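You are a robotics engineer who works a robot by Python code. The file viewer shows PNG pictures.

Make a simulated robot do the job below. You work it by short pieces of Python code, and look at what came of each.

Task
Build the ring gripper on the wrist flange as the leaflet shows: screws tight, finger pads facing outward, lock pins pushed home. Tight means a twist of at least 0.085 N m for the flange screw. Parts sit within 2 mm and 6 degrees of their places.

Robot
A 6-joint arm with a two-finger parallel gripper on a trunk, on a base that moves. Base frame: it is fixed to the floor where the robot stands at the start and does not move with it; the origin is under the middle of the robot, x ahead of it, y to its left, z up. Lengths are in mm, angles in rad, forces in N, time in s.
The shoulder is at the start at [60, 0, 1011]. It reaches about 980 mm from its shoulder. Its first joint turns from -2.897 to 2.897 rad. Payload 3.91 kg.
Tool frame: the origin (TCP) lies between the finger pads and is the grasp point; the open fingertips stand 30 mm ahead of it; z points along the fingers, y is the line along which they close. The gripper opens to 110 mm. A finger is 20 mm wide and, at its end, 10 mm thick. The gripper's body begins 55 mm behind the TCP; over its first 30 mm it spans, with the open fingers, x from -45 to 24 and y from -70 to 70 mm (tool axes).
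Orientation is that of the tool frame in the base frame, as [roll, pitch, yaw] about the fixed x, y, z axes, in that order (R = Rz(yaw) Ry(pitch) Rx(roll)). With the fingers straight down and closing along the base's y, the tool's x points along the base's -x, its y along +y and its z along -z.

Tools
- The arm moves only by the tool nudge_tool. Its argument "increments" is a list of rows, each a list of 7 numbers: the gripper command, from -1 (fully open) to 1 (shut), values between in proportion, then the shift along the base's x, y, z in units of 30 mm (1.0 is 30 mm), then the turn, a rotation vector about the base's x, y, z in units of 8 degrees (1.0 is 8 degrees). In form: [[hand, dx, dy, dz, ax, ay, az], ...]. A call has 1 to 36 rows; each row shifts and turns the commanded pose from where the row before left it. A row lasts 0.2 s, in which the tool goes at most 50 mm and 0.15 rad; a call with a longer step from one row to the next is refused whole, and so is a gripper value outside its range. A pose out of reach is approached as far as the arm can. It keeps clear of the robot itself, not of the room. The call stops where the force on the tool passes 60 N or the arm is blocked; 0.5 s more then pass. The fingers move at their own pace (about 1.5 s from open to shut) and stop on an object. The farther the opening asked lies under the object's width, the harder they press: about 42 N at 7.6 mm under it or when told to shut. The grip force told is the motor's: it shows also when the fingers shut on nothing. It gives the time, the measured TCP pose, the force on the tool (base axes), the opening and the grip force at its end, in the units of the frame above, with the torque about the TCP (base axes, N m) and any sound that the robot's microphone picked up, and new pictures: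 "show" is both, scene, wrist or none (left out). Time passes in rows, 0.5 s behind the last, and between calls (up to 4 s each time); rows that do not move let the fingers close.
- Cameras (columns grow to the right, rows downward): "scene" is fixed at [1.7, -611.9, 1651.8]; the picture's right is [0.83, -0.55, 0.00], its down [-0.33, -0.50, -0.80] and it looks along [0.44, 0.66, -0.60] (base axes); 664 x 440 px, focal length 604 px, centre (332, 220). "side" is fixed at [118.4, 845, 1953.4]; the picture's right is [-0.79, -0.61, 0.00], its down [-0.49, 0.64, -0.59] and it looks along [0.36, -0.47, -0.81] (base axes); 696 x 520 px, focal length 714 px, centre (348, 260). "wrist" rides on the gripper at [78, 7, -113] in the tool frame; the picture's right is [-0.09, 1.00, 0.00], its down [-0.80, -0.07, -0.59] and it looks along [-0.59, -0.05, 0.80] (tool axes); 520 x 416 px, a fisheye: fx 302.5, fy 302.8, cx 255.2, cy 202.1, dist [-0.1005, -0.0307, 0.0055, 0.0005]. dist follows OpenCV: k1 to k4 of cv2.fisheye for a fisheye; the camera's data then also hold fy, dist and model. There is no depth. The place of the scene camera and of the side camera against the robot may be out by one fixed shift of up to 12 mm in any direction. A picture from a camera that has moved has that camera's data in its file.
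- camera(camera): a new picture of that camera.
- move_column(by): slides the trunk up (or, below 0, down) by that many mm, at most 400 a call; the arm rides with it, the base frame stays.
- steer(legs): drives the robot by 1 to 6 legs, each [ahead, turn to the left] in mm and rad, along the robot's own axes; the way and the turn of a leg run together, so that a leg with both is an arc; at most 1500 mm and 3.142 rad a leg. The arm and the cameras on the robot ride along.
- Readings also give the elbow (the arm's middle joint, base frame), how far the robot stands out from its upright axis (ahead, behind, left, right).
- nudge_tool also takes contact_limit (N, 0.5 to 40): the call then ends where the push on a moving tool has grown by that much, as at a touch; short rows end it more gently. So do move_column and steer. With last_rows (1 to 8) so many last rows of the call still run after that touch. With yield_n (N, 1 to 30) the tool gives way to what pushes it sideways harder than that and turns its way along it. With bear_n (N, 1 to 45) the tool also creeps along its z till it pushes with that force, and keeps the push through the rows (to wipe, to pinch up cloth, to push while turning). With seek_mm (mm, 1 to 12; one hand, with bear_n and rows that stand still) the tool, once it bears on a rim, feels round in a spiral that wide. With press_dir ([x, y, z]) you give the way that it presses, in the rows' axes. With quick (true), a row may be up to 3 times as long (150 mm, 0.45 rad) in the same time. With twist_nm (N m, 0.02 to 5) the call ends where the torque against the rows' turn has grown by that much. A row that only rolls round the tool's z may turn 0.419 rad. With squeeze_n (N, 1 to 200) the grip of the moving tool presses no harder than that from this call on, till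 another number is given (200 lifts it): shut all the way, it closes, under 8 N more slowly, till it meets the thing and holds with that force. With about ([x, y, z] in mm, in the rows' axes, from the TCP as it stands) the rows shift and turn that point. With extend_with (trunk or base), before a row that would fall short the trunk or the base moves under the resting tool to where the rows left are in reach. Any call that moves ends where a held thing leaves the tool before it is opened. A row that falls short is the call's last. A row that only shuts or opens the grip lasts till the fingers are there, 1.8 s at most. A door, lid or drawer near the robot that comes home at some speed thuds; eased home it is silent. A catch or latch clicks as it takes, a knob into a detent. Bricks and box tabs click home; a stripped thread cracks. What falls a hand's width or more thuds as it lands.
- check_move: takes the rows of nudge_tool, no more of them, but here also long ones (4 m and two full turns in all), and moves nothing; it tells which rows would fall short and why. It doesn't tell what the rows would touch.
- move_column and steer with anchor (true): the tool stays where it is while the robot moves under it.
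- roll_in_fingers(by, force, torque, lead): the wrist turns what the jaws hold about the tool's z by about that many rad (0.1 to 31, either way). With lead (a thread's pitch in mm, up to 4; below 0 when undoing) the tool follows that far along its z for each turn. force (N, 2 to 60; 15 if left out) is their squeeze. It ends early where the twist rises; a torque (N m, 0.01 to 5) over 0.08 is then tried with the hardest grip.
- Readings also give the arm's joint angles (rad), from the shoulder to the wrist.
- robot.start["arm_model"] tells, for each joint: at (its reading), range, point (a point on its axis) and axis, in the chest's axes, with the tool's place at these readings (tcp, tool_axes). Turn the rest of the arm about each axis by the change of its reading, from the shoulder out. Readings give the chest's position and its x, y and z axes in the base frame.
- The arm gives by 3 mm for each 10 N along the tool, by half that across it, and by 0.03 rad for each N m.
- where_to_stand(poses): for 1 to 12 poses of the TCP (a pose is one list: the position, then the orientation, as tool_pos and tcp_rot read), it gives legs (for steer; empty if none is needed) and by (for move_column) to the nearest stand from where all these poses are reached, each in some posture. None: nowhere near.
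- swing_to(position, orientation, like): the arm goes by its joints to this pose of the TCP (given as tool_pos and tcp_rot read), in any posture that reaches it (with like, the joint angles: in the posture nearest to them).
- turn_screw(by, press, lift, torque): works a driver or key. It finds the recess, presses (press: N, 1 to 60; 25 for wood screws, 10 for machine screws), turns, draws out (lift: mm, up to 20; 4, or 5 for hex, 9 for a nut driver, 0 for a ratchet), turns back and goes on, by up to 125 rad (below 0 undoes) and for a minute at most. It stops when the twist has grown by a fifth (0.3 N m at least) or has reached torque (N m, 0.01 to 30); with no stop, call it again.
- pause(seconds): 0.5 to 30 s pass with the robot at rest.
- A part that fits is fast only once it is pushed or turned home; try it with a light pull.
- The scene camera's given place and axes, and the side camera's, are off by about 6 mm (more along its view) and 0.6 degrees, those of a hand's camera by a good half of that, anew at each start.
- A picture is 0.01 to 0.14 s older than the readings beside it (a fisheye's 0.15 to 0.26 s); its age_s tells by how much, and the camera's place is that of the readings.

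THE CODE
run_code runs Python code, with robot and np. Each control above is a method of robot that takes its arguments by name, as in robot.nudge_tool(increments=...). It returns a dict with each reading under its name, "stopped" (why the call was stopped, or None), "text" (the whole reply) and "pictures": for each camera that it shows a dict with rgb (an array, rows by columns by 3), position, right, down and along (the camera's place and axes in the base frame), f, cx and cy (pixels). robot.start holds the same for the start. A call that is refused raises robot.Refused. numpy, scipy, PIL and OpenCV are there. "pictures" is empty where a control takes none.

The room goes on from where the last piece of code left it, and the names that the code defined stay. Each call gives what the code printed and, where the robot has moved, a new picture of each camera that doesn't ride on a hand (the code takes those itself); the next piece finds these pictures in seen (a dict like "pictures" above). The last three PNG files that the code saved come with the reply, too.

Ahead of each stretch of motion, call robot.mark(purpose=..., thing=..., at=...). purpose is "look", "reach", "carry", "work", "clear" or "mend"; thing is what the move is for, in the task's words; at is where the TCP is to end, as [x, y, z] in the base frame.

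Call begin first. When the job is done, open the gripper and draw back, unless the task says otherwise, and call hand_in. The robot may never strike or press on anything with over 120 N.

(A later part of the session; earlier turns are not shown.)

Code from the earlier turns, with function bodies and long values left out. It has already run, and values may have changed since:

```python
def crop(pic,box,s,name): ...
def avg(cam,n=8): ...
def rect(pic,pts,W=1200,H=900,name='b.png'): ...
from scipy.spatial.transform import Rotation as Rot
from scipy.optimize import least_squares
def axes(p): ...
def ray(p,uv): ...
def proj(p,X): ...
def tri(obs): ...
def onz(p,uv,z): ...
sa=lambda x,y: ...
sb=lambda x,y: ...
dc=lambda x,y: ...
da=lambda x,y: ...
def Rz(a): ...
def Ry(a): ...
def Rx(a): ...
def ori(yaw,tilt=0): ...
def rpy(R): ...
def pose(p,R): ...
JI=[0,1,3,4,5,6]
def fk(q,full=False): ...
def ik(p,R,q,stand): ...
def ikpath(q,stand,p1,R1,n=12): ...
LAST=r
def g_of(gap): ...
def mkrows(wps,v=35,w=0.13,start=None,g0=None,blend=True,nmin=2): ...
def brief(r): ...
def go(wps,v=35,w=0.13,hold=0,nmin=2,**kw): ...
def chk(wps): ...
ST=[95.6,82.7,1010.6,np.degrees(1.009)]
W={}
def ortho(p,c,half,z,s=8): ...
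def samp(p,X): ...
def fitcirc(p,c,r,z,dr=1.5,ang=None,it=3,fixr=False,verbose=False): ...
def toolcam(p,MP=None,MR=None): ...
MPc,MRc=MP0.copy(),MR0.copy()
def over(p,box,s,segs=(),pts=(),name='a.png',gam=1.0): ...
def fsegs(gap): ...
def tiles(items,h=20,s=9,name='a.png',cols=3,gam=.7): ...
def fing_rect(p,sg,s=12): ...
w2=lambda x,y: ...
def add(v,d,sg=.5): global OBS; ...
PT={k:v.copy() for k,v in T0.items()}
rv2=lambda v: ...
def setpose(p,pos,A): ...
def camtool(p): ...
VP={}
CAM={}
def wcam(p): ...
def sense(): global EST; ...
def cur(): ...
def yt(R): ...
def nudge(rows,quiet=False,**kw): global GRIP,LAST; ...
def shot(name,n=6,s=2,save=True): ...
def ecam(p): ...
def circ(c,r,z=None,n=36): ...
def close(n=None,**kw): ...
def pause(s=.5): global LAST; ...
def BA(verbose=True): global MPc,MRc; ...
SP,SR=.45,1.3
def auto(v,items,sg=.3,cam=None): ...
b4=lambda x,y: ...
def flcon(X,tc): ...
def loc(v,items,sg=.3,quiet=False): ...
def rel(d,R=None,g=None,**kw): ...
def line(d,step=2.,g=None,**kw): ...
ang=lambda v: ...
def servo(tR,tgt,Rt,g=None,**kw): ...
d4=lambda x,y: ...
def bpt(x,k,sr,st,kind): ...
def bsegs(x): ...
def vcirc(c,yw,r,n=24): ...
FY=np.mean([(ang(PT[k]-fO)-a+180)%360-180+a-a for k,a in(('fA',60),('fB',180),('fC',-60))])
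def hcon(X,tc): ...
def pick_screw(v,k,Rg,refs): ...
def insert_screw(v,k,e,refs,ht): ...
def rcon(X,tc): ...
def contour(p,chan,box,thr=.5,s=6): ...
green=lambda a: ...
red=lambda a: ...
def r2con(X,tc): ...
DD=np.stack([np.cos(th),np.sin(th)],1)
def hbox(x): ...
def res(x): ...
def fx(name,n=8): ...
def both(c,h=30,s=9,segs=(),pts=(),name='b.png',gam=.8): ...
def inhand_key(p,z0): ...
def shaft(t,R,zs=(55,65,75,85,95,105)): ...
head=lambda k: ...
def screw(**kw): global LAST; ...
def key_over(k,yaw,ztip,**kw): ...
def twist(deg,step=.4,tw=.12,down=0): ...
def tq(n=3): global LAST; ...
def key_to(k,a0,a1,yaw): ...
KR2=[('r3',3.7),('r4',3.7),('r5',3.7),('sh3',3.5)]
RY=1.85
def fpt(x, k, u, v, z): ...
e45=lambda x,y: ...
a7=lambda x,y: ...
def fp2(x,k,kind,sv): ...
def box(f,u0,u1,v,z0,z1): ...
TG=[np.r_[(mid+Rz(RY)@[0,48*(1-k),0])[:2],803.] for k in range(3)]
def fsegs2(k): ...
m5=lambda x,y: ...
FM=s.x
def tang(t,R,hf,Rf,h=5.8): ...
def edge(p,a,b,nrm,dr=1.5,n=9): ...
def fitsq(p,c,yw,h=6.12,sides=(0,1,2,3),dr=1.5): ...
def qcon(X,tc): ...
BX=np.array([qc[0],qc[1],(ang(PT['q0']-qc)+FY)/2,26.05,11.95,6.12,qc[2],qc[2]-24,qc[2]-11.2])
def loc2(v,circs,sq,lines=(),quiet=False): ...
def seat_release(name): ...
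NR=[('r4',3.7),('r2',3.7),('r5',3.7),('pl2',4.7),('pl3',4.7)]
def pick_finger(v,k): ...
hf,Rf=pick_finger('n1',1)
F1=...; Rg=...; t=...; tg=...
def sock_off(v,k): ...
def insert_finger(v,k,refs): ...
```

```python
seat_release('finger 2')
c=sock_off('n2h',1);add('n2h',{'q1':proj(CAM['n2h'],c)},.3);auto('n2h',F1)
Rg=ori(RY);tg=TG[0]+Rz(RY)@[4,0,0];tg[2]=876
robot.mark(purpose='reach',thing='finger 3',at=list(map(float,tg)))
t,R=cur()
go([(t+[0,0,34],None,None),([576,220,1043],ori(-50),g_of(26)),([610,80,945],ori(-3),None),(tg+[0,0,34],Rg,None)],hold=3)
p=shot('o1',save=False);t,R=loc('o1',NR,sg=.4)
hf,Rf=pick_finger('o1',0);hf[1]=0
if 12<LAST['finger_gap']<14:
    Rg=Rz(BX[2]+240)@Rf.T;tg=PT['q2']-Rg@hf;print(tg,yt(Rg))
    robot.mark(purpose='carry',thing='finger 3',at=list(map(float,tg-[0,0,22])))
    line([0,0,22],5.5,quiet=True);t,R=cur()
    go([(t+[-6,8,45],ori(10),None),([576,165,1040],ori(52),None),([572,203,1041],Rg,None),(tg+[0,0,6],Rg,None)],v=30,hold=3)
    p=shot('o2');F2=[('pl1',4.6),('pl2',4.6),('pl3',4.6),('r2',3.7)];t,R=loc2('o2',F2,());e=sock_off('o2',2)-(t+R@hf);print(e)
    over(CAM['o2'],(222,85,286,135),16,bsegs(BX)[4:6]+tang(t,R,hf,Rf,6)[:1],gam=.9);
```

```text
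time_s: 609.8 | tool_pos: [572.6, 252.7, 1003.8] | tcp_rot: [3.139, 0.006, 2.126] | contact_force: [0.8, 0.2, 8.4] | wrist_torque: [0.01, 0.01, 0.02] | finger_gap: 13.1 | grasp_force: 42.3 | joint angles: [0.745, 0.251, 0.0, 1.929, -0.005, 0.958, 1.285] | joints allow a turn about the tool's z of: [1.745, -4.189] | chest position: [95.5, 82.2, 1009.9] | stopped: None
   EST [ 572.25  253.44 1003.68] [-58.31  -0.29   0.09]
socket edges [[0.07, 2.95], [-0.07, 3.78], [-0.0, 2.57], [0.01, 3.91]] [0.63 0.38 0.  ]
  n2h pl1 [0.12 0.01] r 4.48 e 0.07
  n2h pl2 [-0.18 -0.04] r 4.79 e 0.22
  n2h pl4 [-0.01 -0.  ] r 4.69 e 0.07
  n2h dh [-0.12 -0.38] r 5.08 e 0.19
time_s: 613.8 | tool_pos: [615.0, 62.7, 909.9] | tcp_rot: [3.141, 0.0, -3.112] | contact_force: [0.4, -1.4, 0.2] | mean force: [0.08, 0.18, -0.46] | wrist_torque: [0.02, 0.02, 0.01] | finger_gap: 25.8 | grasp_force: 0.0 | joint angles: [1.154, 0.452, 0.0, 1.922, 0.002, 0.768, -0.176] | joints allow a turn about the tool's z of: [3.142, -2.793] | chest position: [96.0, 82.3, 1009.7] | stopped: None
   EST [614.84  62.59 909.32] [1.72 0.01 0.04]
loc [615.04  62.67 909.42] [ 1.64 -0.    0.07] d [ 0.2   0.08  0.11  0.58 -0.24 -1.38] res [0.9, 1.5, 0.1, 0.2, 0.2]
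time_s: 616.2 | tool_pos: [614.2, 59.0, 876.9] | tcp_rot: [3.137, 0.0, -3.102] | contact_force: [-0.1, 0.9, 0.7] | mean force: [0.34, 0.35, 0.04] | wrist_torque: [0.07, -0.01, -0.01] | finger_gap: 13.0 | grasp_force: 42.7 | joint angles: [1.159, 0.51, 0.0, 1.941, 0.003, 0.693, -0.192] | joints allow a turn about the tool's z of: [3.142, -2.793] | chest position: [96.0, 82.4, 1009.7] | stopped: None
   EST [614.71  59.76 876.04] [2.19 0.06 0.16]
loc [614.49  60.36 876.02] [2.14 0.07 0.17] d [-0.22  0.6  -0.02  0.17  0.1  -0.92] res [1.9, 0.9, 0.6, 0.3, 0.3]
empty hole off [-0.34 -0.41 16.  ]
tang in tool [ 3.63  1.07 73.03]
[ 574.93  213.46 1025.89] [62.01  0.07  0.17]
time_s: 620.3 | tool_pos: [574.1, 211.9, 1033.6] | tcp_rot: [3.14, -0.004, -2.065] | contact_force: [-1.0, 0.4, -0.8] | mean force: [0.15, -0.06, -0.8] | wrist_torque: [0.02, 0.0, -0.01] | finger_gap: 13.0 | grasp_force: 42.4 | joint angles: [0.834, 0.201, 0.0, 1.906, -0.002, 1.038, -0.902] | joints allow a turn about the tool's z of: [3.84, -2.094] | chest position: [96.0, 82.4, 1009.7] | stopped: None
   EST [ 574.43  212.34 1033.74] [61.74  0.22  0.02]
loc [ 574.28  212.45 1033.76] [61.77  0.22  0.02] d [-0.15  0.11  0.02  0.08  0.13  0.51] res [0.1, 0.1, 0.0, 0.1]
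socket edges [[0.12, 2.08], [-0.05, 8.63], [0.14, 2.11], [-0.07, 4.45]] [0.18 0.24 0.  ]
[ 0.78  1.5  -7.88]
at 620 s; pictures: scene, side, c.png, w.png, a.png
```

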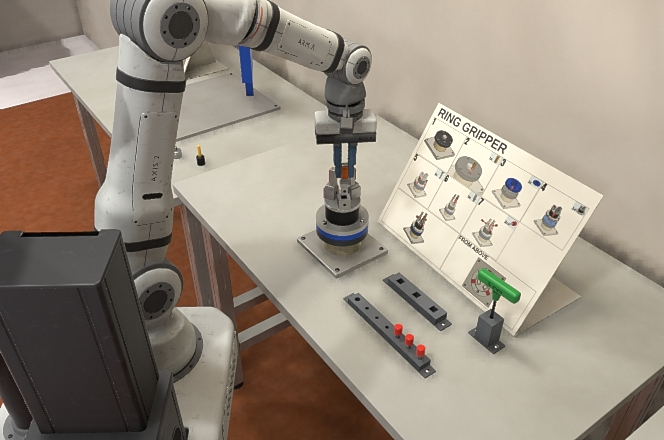

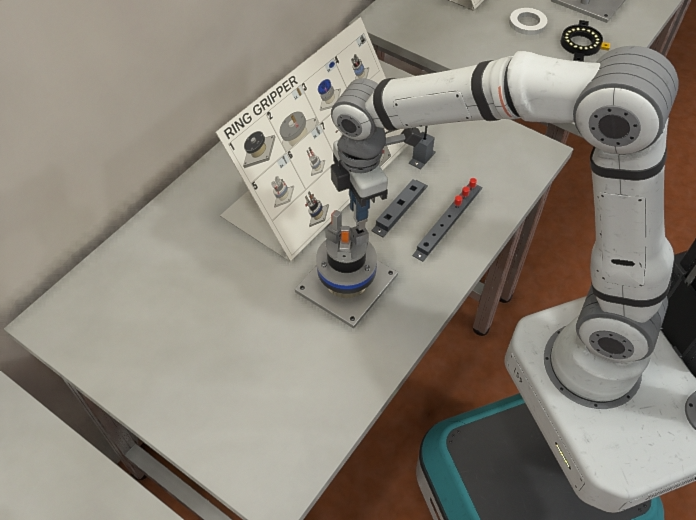

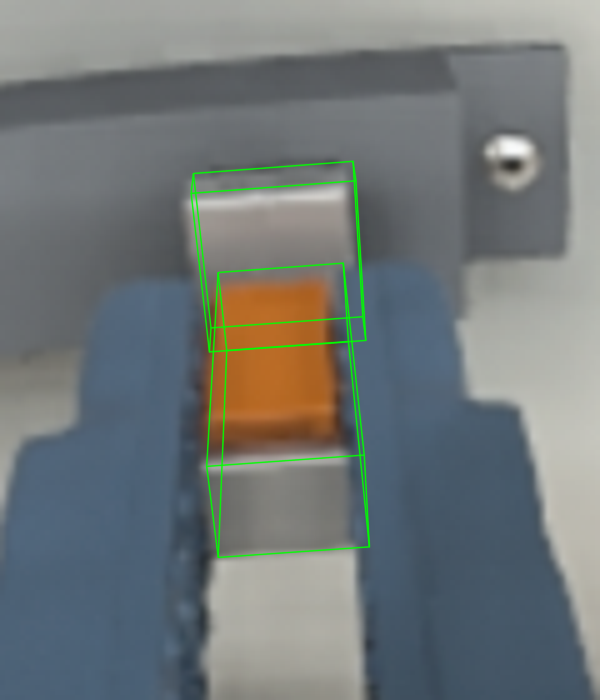

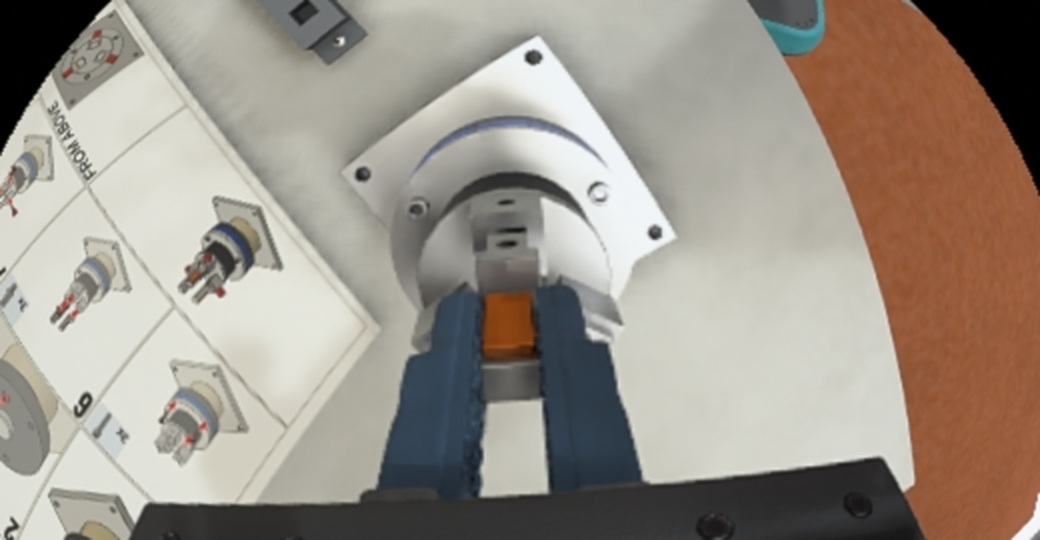

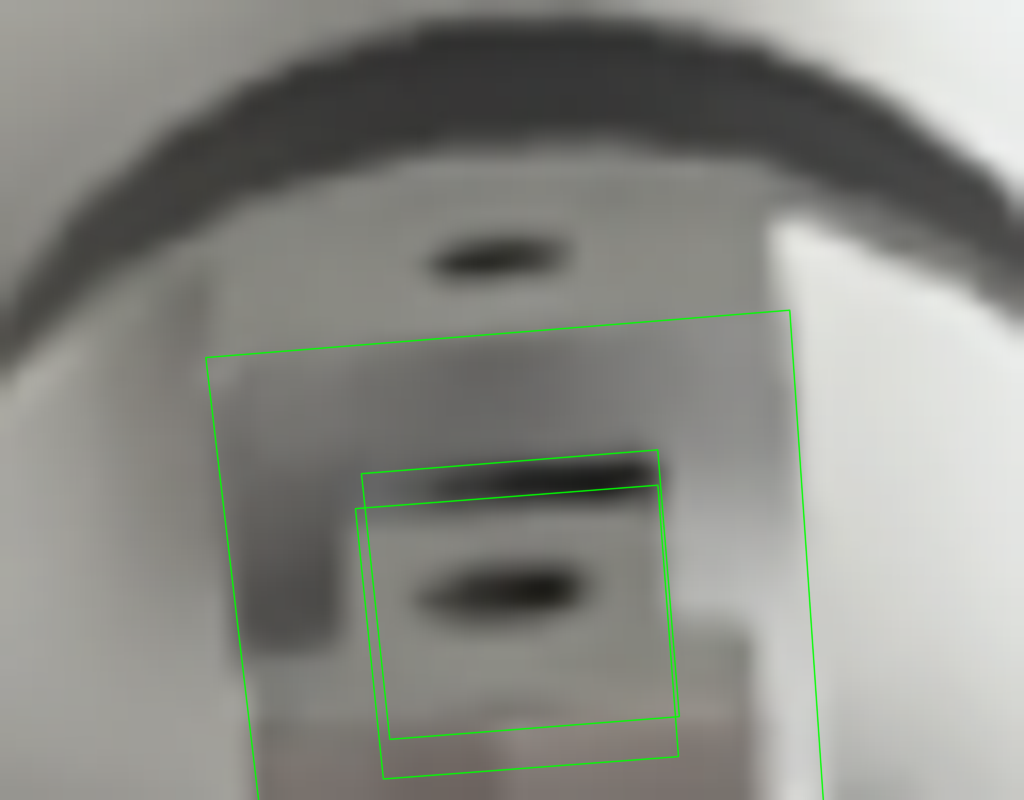

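```python
hf=hf+[-.3,-.25,0]
add('o2',{'q2':proj(CAM['o2'],sock_off('o2',2))},.3);auto('o2',F2[:3])
insert_finger('o2',2,F2)
```

```text
socket edges [[0.12, 2.08], [-0.05, 8.63], [0.14, 2.11], [-0.07, 4.45]] [0.18 0.24 0.  ]
  o2 pl1 [0.07 0.05] r 4.50 e 0.15
  o2 pl2 [ 0.11 -0.02] r 4.57 e 0.07
  o2 pl3 [-0.05 -0.03] r 4.53 e 0.08
socket edges [[0.12, 2.08], [-0.05, 8.63], [0.14, 2.11], [-0.07, 4.45]] [0.18 0.24 0.  ]
[ 0.42  1.36 -7.88]
loc [ 575.68  214.09 1027.01] [61.78  0.18  0.04] d [ 0.03 -0.08  0.4  -0.22 -0.09  0.99] res [0.2, 0.4, 0.1, 0.5]
socket edges [[0.06, 2.16], [-0.03, 7.22], [0.12, 1.55], [-0.03, 5.75]] [ 0.17 -0.05  0.  ]
[-1.   -0.62 -1.12]
at 621 s; pictures: scene, side, a.png
```

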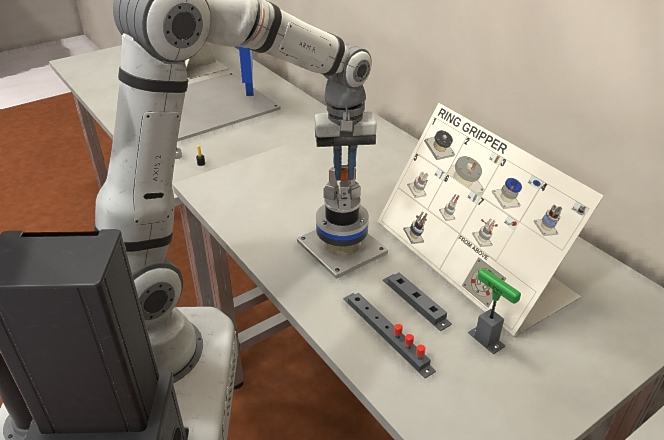

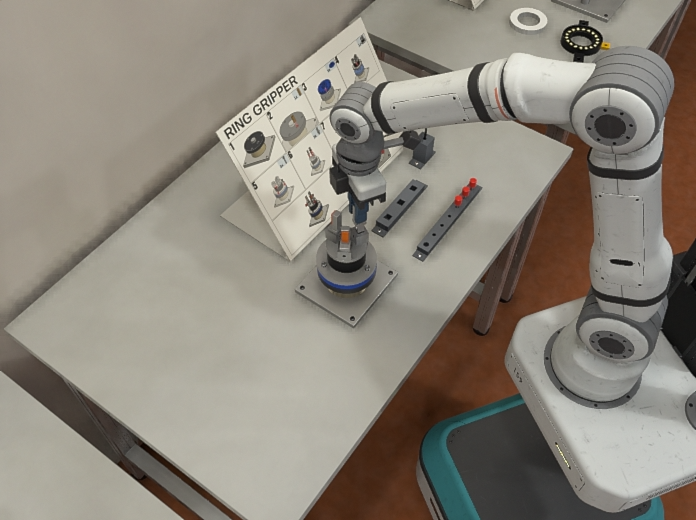

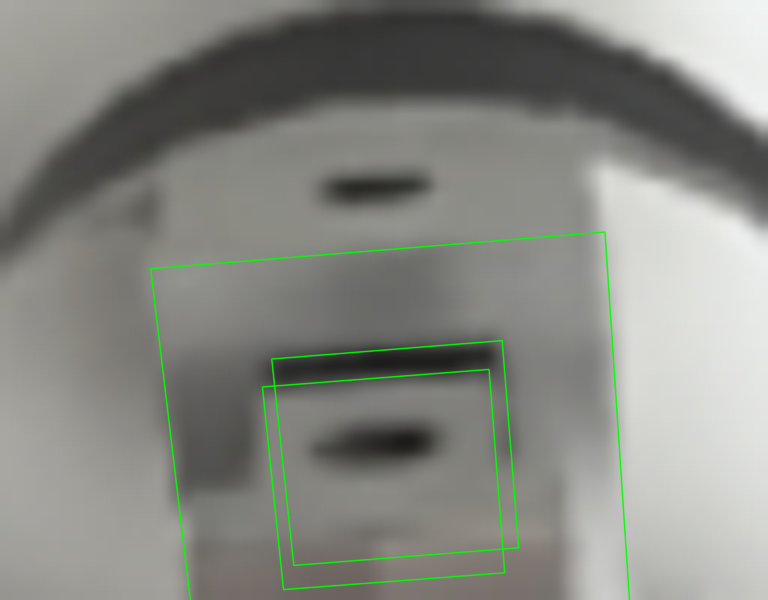

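```python
nudge([[1,-.7/30,-.45/30,0,0,0,0]]+[[1,0,0,-2/30,0,0,0]]*13+[[1,0,0,0,0,0,0]]*2,contact_limit=5)
p=shot('o3');t,R=loc2('o3',F2,());print('depth',PT['q2']-(t+R@hf))
```

```text
time_s: 624.9 | tool_pos: [574.4, 215.3, 1005.5] | tcp_rot: [3.14, -0.004, -2.065] | contact_force: [-0.2, 1.2, 1.2] | wrist_torque: [0.01, -0.03, 0.0] | finger_gap: 13.0 | grasp_force: 41.6 | joint angles: [0.831, 0.237, 0.0, 1.946, -0.002, 0.96, -0.899] | joints allow a turn about the tool's z of: [3.84, -2.094] | chest position: [95.9, 82.4, 1009.7] | stopped in row 15: the force on the tool changed by as much as was asked; the commanded pose now lies on the row's line, as far along as the tool got | stopped: stopped in row 15: the force on the tool changed by as much as was asked; the commanded pose now lies on the row's line, as far along as the tool got
   EST [ 574.15  214.35 1004.68] [61.71  0.12  0.05]
loc [ 574.76  213.65 1004.46] [61.74  0.14  0.  ] d [ 0.6  -0.7  -0.21 -0.7  -0.54  0.61] res [0.3, 0.0, 0.2, 0.3]
depth [-0.31 -0.16 21.42]
at 625 s; pictures: scene, side, w.png
```

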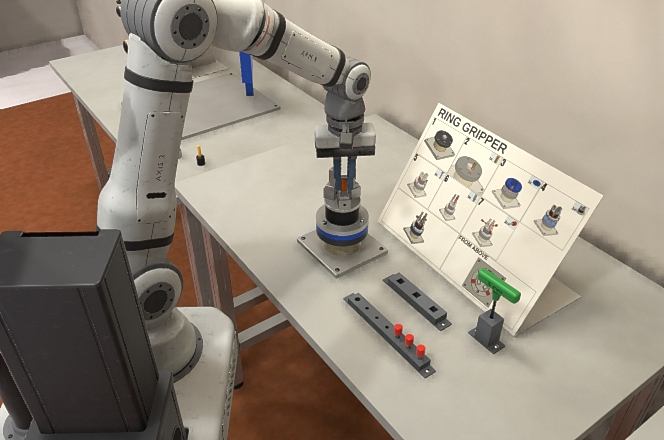

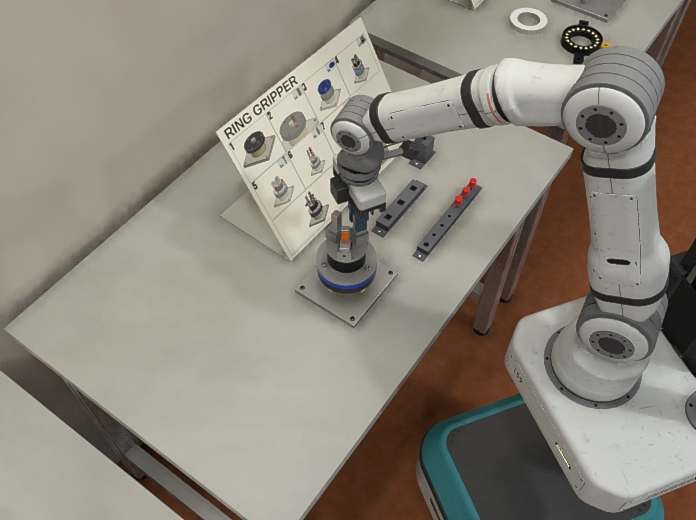

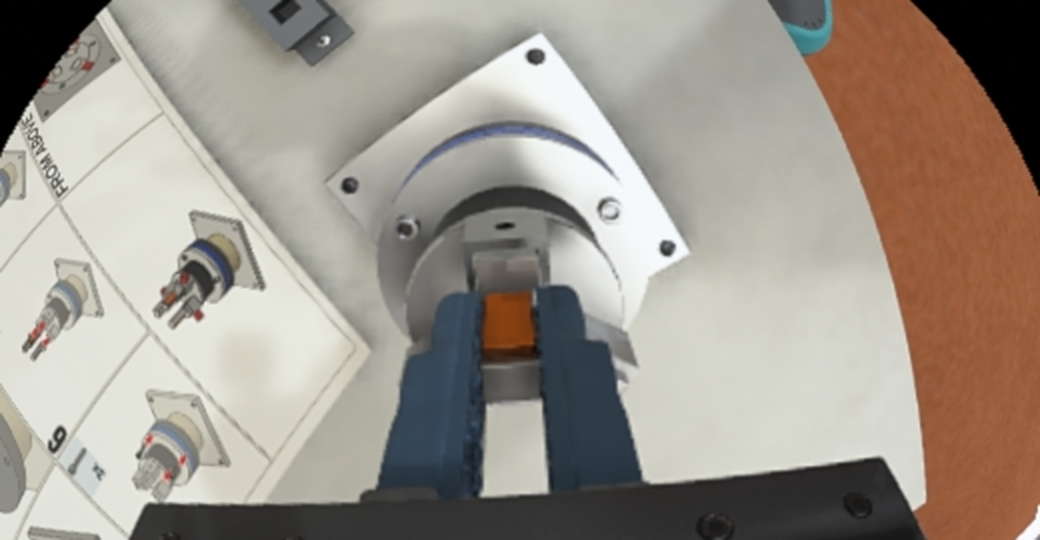

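```python
BA(False)
qc=(PT['q0']+PT['q1']+PT['q2'])/3;print(qc,PT['fO'],[ang(PT['q%d'%k]-qc) for k in range(3)])
BX=np.array([qc[0],qc[1],(ang(PT['q0']-qc)+FY)/2,26.05,11.95,6.12,qc[2],qc[2]-24,qc[2]-11.2])
loc('k3',KR2,sg=.5)
def pinpts(c,r,z0,z1,f=1.5):
    return np.vstack([circ(c,r-f+f*np.cos(a),z1-f+f*np.sin(a)) for a in(0,.5,1.05,1.57)]+[circ(c,r-f+f*np.cos(a),z0+f-f*np.sin(a)) for a in(0,.5,1.05,1.57)])
rowd=(PT['sh3']-PT['dh'])/3;print(rowd,[PT['sh3']+rowd*i for i in(1,2,3)])
PC=[]
for v in('f1','g1','k1','k3','S','D'):
    cam=CAM[v]
    for i in range(3):
        if v=='g1' and i>0: continue
        uv=proj(cam,np.r_[(PT['sh3']+rowd*(i+1))[:2],835]);u,w_=np.round(uv).astype(int);bx=(max(u-28,0),max(w_-28,0),u+28,w_+28)
        cs_=contour(cam,red,bx);c=min(cs_[:3],key=lambda c:np.linalg.norm(c.mean(0)-uv));PC.append((v,i,(c@DD.T).max(0)))
def res(x): return np.concatenate([(proj(CAM[v],pinpts(x[2*i:2*i+2],x[6],x[7],x[8],x[9]))@DD.T).max(0)-sup for v,i,sup in PC])
s=least_squares(res,[514.5,-50,515.5,-80,516.5,-110,8,826,846,1.5],loss='soft_l1',f_scale=.3);PM=s.x;print(PM,[(v,i,round(float(np.sqrt((f**2).mean())),2)) for (v,i,_),f in zip(PC,s.fun.reshape(-1,36))])
crop(W['k1'],(430,0,480,50),12,'a.png')
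```

```text
cost 68.2 mount [-0.74 -0.82  5.77 -1.45  6.66  0.16 10.14 14.61] [  75.3     5.62 -107.57]
[585.49 233.18 952.87] [585.51 232.97 864.89] [np.float64(1.5424322217814435), np.float64(121.5394717878428), np.float64(-118.45597072793788)]
loc [ 658.14 -135.44  942.83] [-88.09  -0.05  -0.17] d [-0.24 -0.09  0.18  0.01  0.53  0.3 ] res [0.5, 0.4, 0.4, 0.3]
[  0.97 -30.06  -0.01] [array([514.39, -50.17, 815.16]), array([515.36, -80.23, 815.15]), array([ 516.33, -110.28,  815.14])]
[ 514.53  -50.09  515.6   -79.99  516.59 -109.86    7.5   827.69  844.25    1.26] [('f1', 0, 0.16), ('f1', 1, 0.18), ('f1', 2, 0.19), ('g1', 0, 0.42), ('k1', 0, 0.13), ('k1', 1, 0.19), ('k1', 2, 0.21), ('k3', 0, 0.28), ('k3', 1, 0.22), ('k3', 2, 0.18), ('S', 0, 0.17), ('S', 1, 0.18), ('S', 2, 0.21), ('D', 0, 0.19), ('D', 1, 5.38), ('D', 2, 5.81)]
at 625 s; pictures: a.png
```

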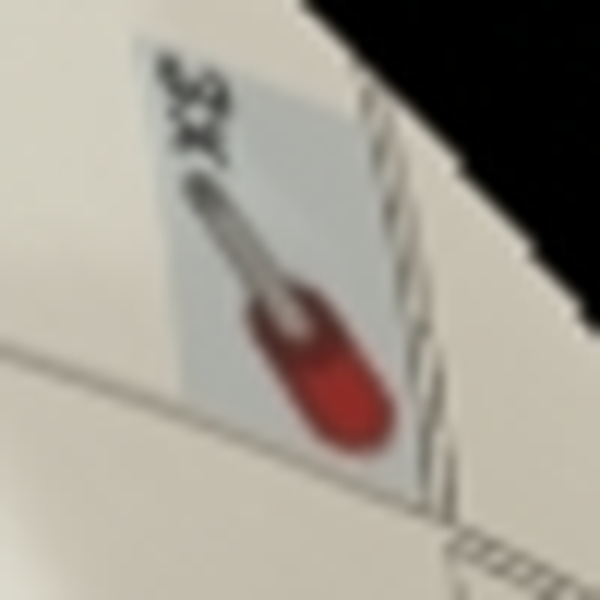

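```python
t,R=cur()
bx=box(lambda u,v,z:t+R@[u,v,z],-45,24,52,-55,-85)+box(lambda u,v,z:t+R@[u,v,z],-60,-25,20,-75,-125)
both(t+R@[0,0,-80],h=55,s=5,segs=bx)
AA=55
def pingrasp(i,yaw,sg):
    """sg=-1: pin points away from the camera side, +1: toward it"""
    Rg=ori(yaw,-sg*AA);u=np.array([sg*np.sin(np.radians(AA)),0,np.cos(np.radians(AA))]);w=np.array([-sg*u[2],0,sg*u[0]])
    face=np.array([sg*10,0,30])+1.8*u-1.2*w
    return np.r_[PM[2*i:2*i+2],PM[7]]-Rg@face,Rg,face,u
def pinpose(k,face,sg,out):
    a=BX[2]+120*k;Rt=ori(a,90-AA) if sg>0 else ori(a-180,AA-90)
    return bpt(BX,k,1,0,'p')+Rz(a)@[out,0,0]-Rt@face,Rt
PLAN=[(0,92,-1,2),(2,-88,-1,1),(1,-75,1,0)]
q=np.array(LAST['joint angles']);ST[2]=1009.7;allw=[]
for i,yw,sg,k in PLAN:
    tp,Rp,face,u=pingrasp(i,yw,sg);ti,Ri=pinpose(k,face,sg,30);print(tp,face,Rp@u,ti,Ri@u)
    for pp,RR in((tp+[0,0,120],ori(yw,-sg*25)),(tp,Rp),(tp+[0,0,60],Rp),(np.r_[(tp+ti)[:2]/2,1040],Rot.from_matrix([Rp,Ri]).mean().as_matrix()),(ti,Ri),(ti+[0,0,90],Ri)):
        q,e,m,s_=ikpath(q,ST,pp,RR);print('   ',q[JI],'err %.3f margin %.2f sing %.2f'%(e,m,s_))
```

```text
S 289 83
D 304 127
[513.91 -32.46 854.89] [-12.16   0.    30.05] [ 0. -0. -1.] [540.31 149.39 959.31] [ 0.47  0.88 -0.  ]
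    [ 1.21  0.17  2.19 -0.63  0.77 -1.35] err 0.000 margin 0.37 sing 0.77
    [ 1.    0.59  2.31 -1.43  0.97 -0.3 ] err 0.000 margin 0.26 sing 0.75
    [ 1.    0.43  2.31 -1.33  1.   -0.48] err 0.000 margin 0.25 sing 0.98
    [ 1.1   0.04  2.09 -0.24  0.93 -1.29] err 0.000 margin 0.27 sing 0.88
    [ 1.25  0.18  2.3   0.96  0.75 -2.07] err 0.000 margin 0.27 sing 0.73
    [ 1.25  0.03  2.19  0.77  0.92 -1.8 ] err 0.000 margin 0.28 sing 0.76
[ 517.2  -127.49  854.89] [-12.16   0.    30.05] [-0.  0. -1.] [535.5  314.21 959.31] [ 0.53 -0.85 -0.  ]
    [1.73 0.45 1.77 0.33 1.25 0.65] err 0.000 margin 0.38 sing 0.92
    [1.83 0.86 1.63 0.57 1.5  0.41] err 0.000 margin 0.51 sing 1.26
    [1.83 0.75 1.63 0.56 1.58 0.46] err 0.000 margin 0.43 sing 1.50
    [1.21 0.07 2.07 0.24 1.01 0.93] err 0.000 margin 0.49 sing 1.01
    [ 0.33  0.34  2.06 -0.75  0.98  2.21] err 0.000 margin 0.40 sing 0.79
    [ 0.33  0.21  1.96 -0.67  1.16  2.03] err 0.000 margin 0.51 sing 1.00
[511.03 -62.95 854.89] [12.16  0.   30.05] [ 0. -0. -1.] [680.64 235.96 959.31] [-1.   -0.03 -0.  ]
    [ 1.31  0.14  2.23 -0.65  0.63  1.51] err 0.000 margin 0.30 sing 0.63
    [ 1.11  0.55  2.42 -1.81  0.91  2.94] err 0.000 margin 0.06 sing 0.58
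    [ 1.11  0.38  2.42 -1.68  0.88  2.72] err 0.000 margin 0.08 sing 0.88
    [ 0.97  0.25  1.85 -0.37  1.11  0.83] err 0.000 margin 0.17 sing 0.75
    [0.85 0.85 1.14 0.07 1.75 0.12] err 0.000 margin 0.25 sing 1.15
    [0.85 0.79 1.01 0.08 1.95 0.13] err 0.000 margin 0.06 sing 1.77
at 625 s; pictures: b.png
```

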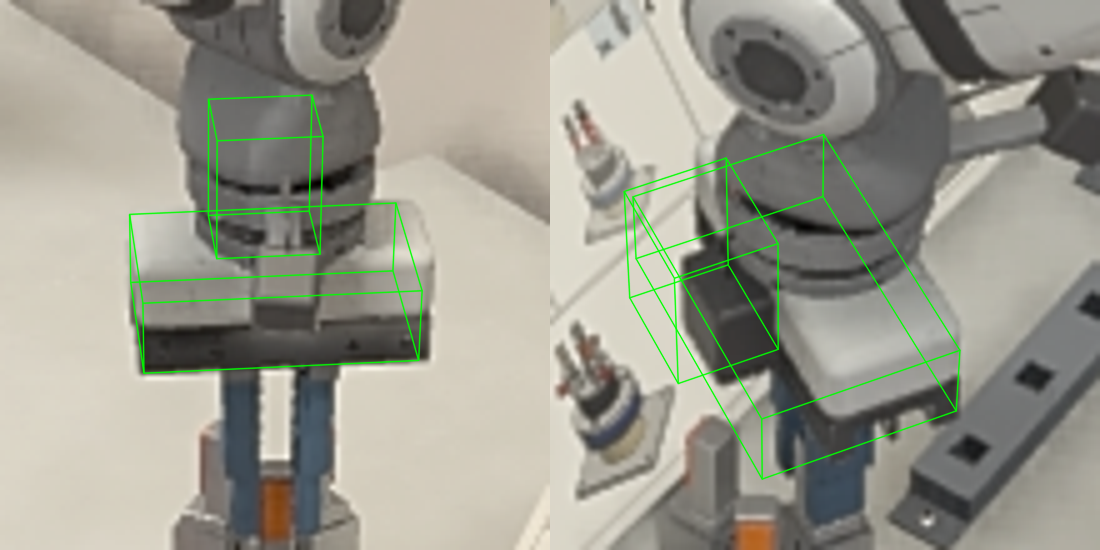

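```python
seat_release('finger 3')
tp,Rp,face,u=pingrasp(0,92,-1)
robot.mark(purpose='reach',thing='lock pin 1',at=list(map(float,tp)))
t,R=cur()
wps=[(t+R[:,0]*14+[0,0,10],None,None),([550,160,1015],ori(68,5),g_of(25)),([520,10,930],ori(88,42),None),(tp-Rp[:,2]*20+[0,0,4],Rp,None)]
chk(wps);go(wps,hold=3)
p=shot('p1');cam=ecam(p)
def pinsegs(i): 
    c=PM[2*i:2*i+2];return [circ(c,7.5,PM[7]),circ(c,7.5,PM[8]),circ(c,3,815.1)]
over(cam,(190,20,320,250),4,pinsegs(0)+pinsegs(1)+[circ(PT[k],3.6) for k in('sh1','sh2','sh3')],gam=.8);
```

```text
time_s: 625.5 | tool_pos: [574.3, 215.2, 1005.5] | tcp_rot: [-3.142, -0.002, -2.065] | contact_force: [-0.1, 0.0, 7.6] | wrist_torque: [0.02, 0.01, 0.0] | finger_gap: 13.0 | grasp_force: 42.1 | joint angles: [0.831, 0.237, 0.0, 1.946, -0.002, 0.958, -0.899] | joints allow a turn about the tool's z of: [3.84, -2.094] | chest position: [95.5, 82.2, 1009.9] | stopped: None
   EST [ 574.12  214.32 1004.69] [61.71  0.03 -0.03]
every row is in reach
time_s: 629.1 | tool_pos: [514.2, -15.8, 868.2] | tcp_rot: [3.14, -0.959, -1.537] | contact_force: [0.5, -0.1, -0.1] | mean force: [0.3, 0.12, -0.19] | wrist_torque: [-0.03, -0.01, -0.02] | finger_gap: 24.8 | grasp_force: 0.0 | joint angles: [0.962, 0.555, 0.0, 2.306, -1.363, 0.991, -0.34] | joints allow a turn about the tool's z of: [3.316, -2.618] | chest position: [96.0, 82.4, 1009.7] | stopped: None
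   EST [513.75 -15.71 868.39] [91.86 54.94  0.07]
at 629 s; pictures: scene, side, w.png, a.png
```

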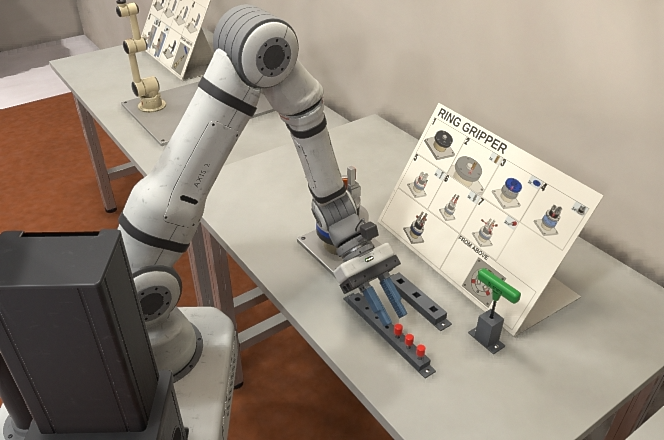

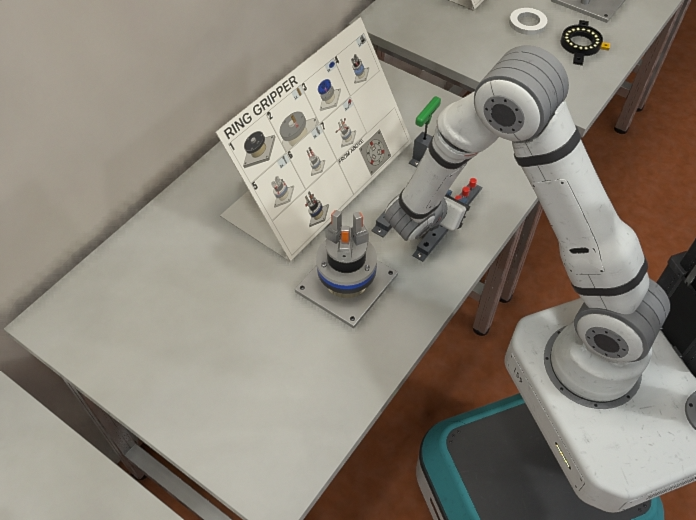

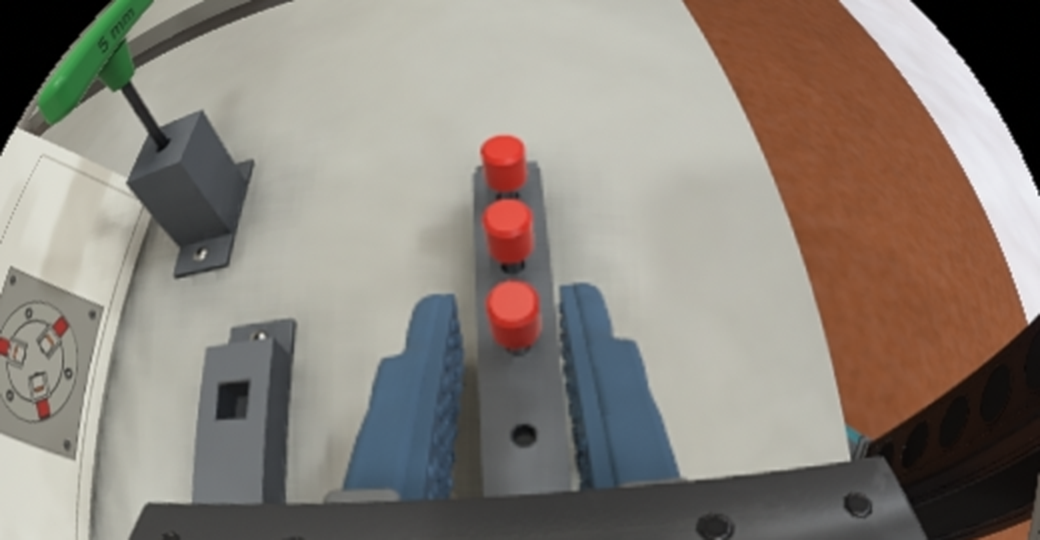

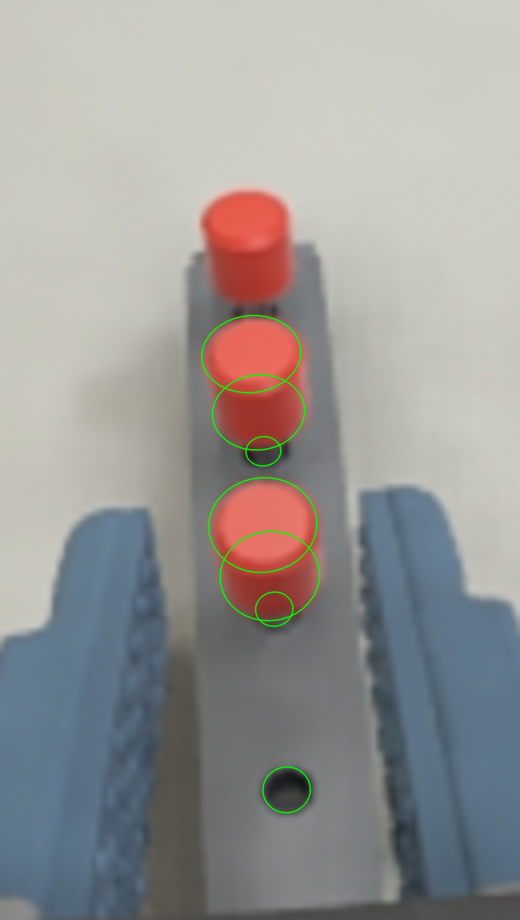

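```python
def redsup(cam,X,h=32):
    uv=proj(cam,X);u_,w_=np.round(uv).astype(int);bx=(max(u_-h,0),max(w_-h,0),u_+h,w_+h)
    c=min(contour(cam,red,bx)[:3],key=lambda c:np.linalg.norm(c.mean(0)-uv));return (c@DD.T).max(0)
def locp(v,idx,circs=()):
    p=W[v];t0,R0=p['est'];cam=ecam(p)
    sup={i:redsup(cam,np.r_[PM[2*i:2*i+2],836]) for i in idx};pp={i:pinpts(PM[2*i:2*i+2],*PM[6:10]) for i in idx}
    ob=[(PT[k],proj(cam,fitcirc(cam,PT[k],r,PT[k][2])[0])) for k,r in circs]
    def mk(x):
        t=t0+x[:3];R=rv2(x[3:]/1000)@R0;return t,R,setpose(p,t+R@MPc,R@MRc)
    def f(x):
        c=mk(x)[2];return np.concatenate([((proj(c,pp[i])@DD.T).max(0)-sup[i])/1. for i in idx]+[(proj(c,X)-uv)/.4 for X,uv in ob]+[x/[.6,.6,.6,SR,SR,SR]])
    s=least_squares(f,np.zeros(6),loss='soft_l1');t,R,cam=mk(s.x);VP[v]=(t,R);CAM[v]=cam
    print('loc',t,yt(R),'d',s.x,'rms %.2f'%np.sqrt((s.fun**2).mean()));return t,R
t,R=locp('p1',(0,1,2),[('sh3',3.7),('r5',3.7)])
servo(VP['p1'],tp,Rp,v=10,hold=2)
p=shot('p2',save=False);t,R=locp('p2',(0,1,2),[('r5',3.7)]);print('face in tool',R.T@(np.r_[PM[:2],PM[7]]-t),face,t-tp)
```

```text
loc [514.13 -15.9  868.2 ] [91.86 54.95  0.03] d [ 0.37 -0.19 -0.19 -0.19 -0.48  0.68] rms 0.31
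time_s: 630.4 | tool_pos: [513.8, -30.9, 856.3] | tcp_rot: [3.138, -0.959, -1.529] | contact_force: [-0.5, -0.8, -0.3] | mean force: [0.24, -0.11, -0.63] | wrist_torque: [0.0, -0.01, -0.04] | finger_gap: 24.8 | grasp_force: 0.1 | joint angles: [1.004, 0.586, 0.0, 2.309, -1.431, 0.97, -0.302] | joints allow a turn about the tool's z of: [3.316, -2.618] | chest position: [95.9, 82.4, 1009.7] | stopped: None
   EST [513.94 -31.95 856.14] [92.35 54.91  0.11]
loc [513.55 -31.71 855.42] [92.39 54.9   0.1 ] d [-0.4   0.24 -0.72  0.31 -0.05  0.91] rms 0.43
face in tool [-12.1   -0.27  31.  ] [-12.16   0.    30.05] [-0.36  0.75  0.53]
at 630 s; pictures: scene, side
```

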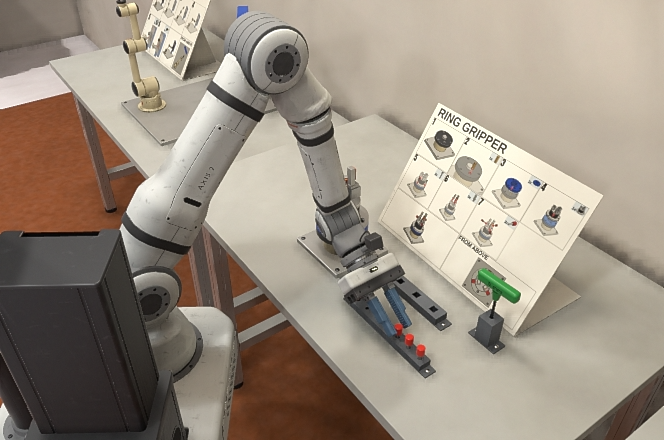

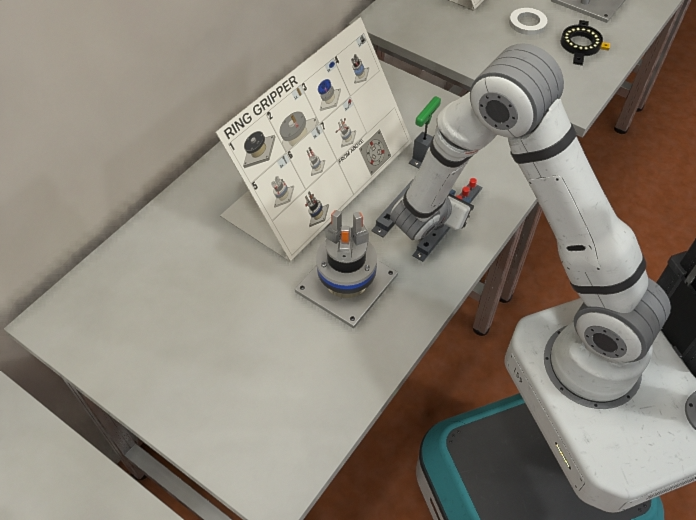

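```python
close(200)
p=shot('p3',save=False);t,R=locp('p3',(1,2),[('r5',3.7)]);fc=R.T@(np.r_[PM[:2],PM[7]]-t);up=R.T@[0,0,-1];print(fc,up)
def pin_in_tool(fc,up):
    a=np.cross([0,1,0],up);a/=np.linalg.norm(a);b=np.cross(-up,a);return np.array([a,b,-up]).T
def pinwire(fc,up,t=np.zeros(3),R=np.eye(3),LS=24.5):
    M=pin_in_tool(fc,up);o=np.zeros(3)
    S=[circ(o,7.5,0),circ(o,7.5,16.5),circ(o,3,-LS),np.array([[0,3,0],[0,3,-LS]]),np.array([[0,-3,0],[0,-3,-LS]])]
    return [t+(fc+s@M.T)@R.T for s in S]
over(toolcam(p),(225,130,290,200),10,pinwire(fc,up),gam=.7,name='c.png')
fc[1]=0;up[1]=0;up/=np.linalg.norm(up)
def pinpose2(k,fc,up,sg,out):
    a=BX[2]+120*k;al=np.degrees(np.arctan2(abs(up[0]),up[2]));Rt=ori(a,90-al) if sg>0 else ori(a-180,al-90)
    return bpt(BX,k,1,0,'p')+Rz(a)@[out,0,0]-Rt@fc,Rt
if 13<LAST['finger_gap']<16:
    robot.mark(purpose='carry',thing='lock pin 1',at=list(map(float,pinpose2(2,fc,up,-1,0)[0])))
    line([0,0,18],4.5,quiet=True);t,R=cur();ti,Ri=pinpose2(2,fc,up,-1,36)
    go([(t+[0,0,25],ori(91,50),None),([518,50,945],ori(76,8),None),(pinpose2(2,fc,up,-1,55)[0],Ri,None),(ti,Ri,None)],hold=3)
    p=shot('p4');cam=ecam(p);t,R=p['est']
    def facewire(k): return [[bpt(BX,k,1,s,z) for s,z in((1,'t'),(-1,'t'),(-1,'b'),(1,'b'),(1,'t'))],vcirc(bpt(BX,k,1,0,'p'),BX[2]+120*k,3.2)]
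    over(cam,(215,135,305,225),11,facewire(2)+pinwire(fc,up,t,R),gam=.7)
    both(bpt(BX,2,1,0,'p')+Rz(242)@[12,0,0],h=22,s=12,segs=facewire(2)+pinwire(fc,up,t,R))
```

```text
time_s: 631.6 | tool_pos: [513.8, -30.9, 856.1] | tcp_rot: [3.138, -0.959, -1.529] | contact_force: [0.0, 1.0, 1.4] | mean force: [-0.25, -0.15, 0.02] | wrist_torque: [-0.04, 0.01, -0.03] | finger_gap: 13.3 | grasp_force: 42.0 | joint angles: [1.004, 0.586, 0.0, 2.309, -1.431, 0.972, -0.302] | joints allow a turn about the tool's z of: [3.316, -2.618] | chest position: [95.9, 82.3, 1009.7] | stopped: None
   EST [513.96 -31.99 856.05] [92.35 54.95  0.12]
loc [513.52 -30.6  855.65] [92.38 54.94  0.11] d [-0.44  1.39 -0.4   0.27 -0.09  0.67] rms 0.41
[-11.68  -0.27  32.03] [-0.82 -0.    0.57]
time_s: 636.4 | tool_pos: [538.2, 143.8, 962.2] | tcp_rot: [3.137, 0.607, -2.066] | contact_force: [0.9, -0.2, -0.5] | mean force: [-0.14, 0.01, 0.03] | wrist_torque: [-0.02, -0.01, 0.0] | finger_gap: 13.3 | grasp_force: 42.4 | joint angles: [1.265, 0.182, 0.0, 2.293, 0.941, 0.757, -2.07] | joints allow a turn about the tool's z of: [5.061, -0.873] | chest position: [96.0, 82.3, 1009.7] | stopped: None
   EST [538.19 143.37 961.72] [ 61.65 -34.77   0.2 ]
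S 323 186
D 350 208
at 636 s; pictures: scene, side, w.png, a.png, b.png
```

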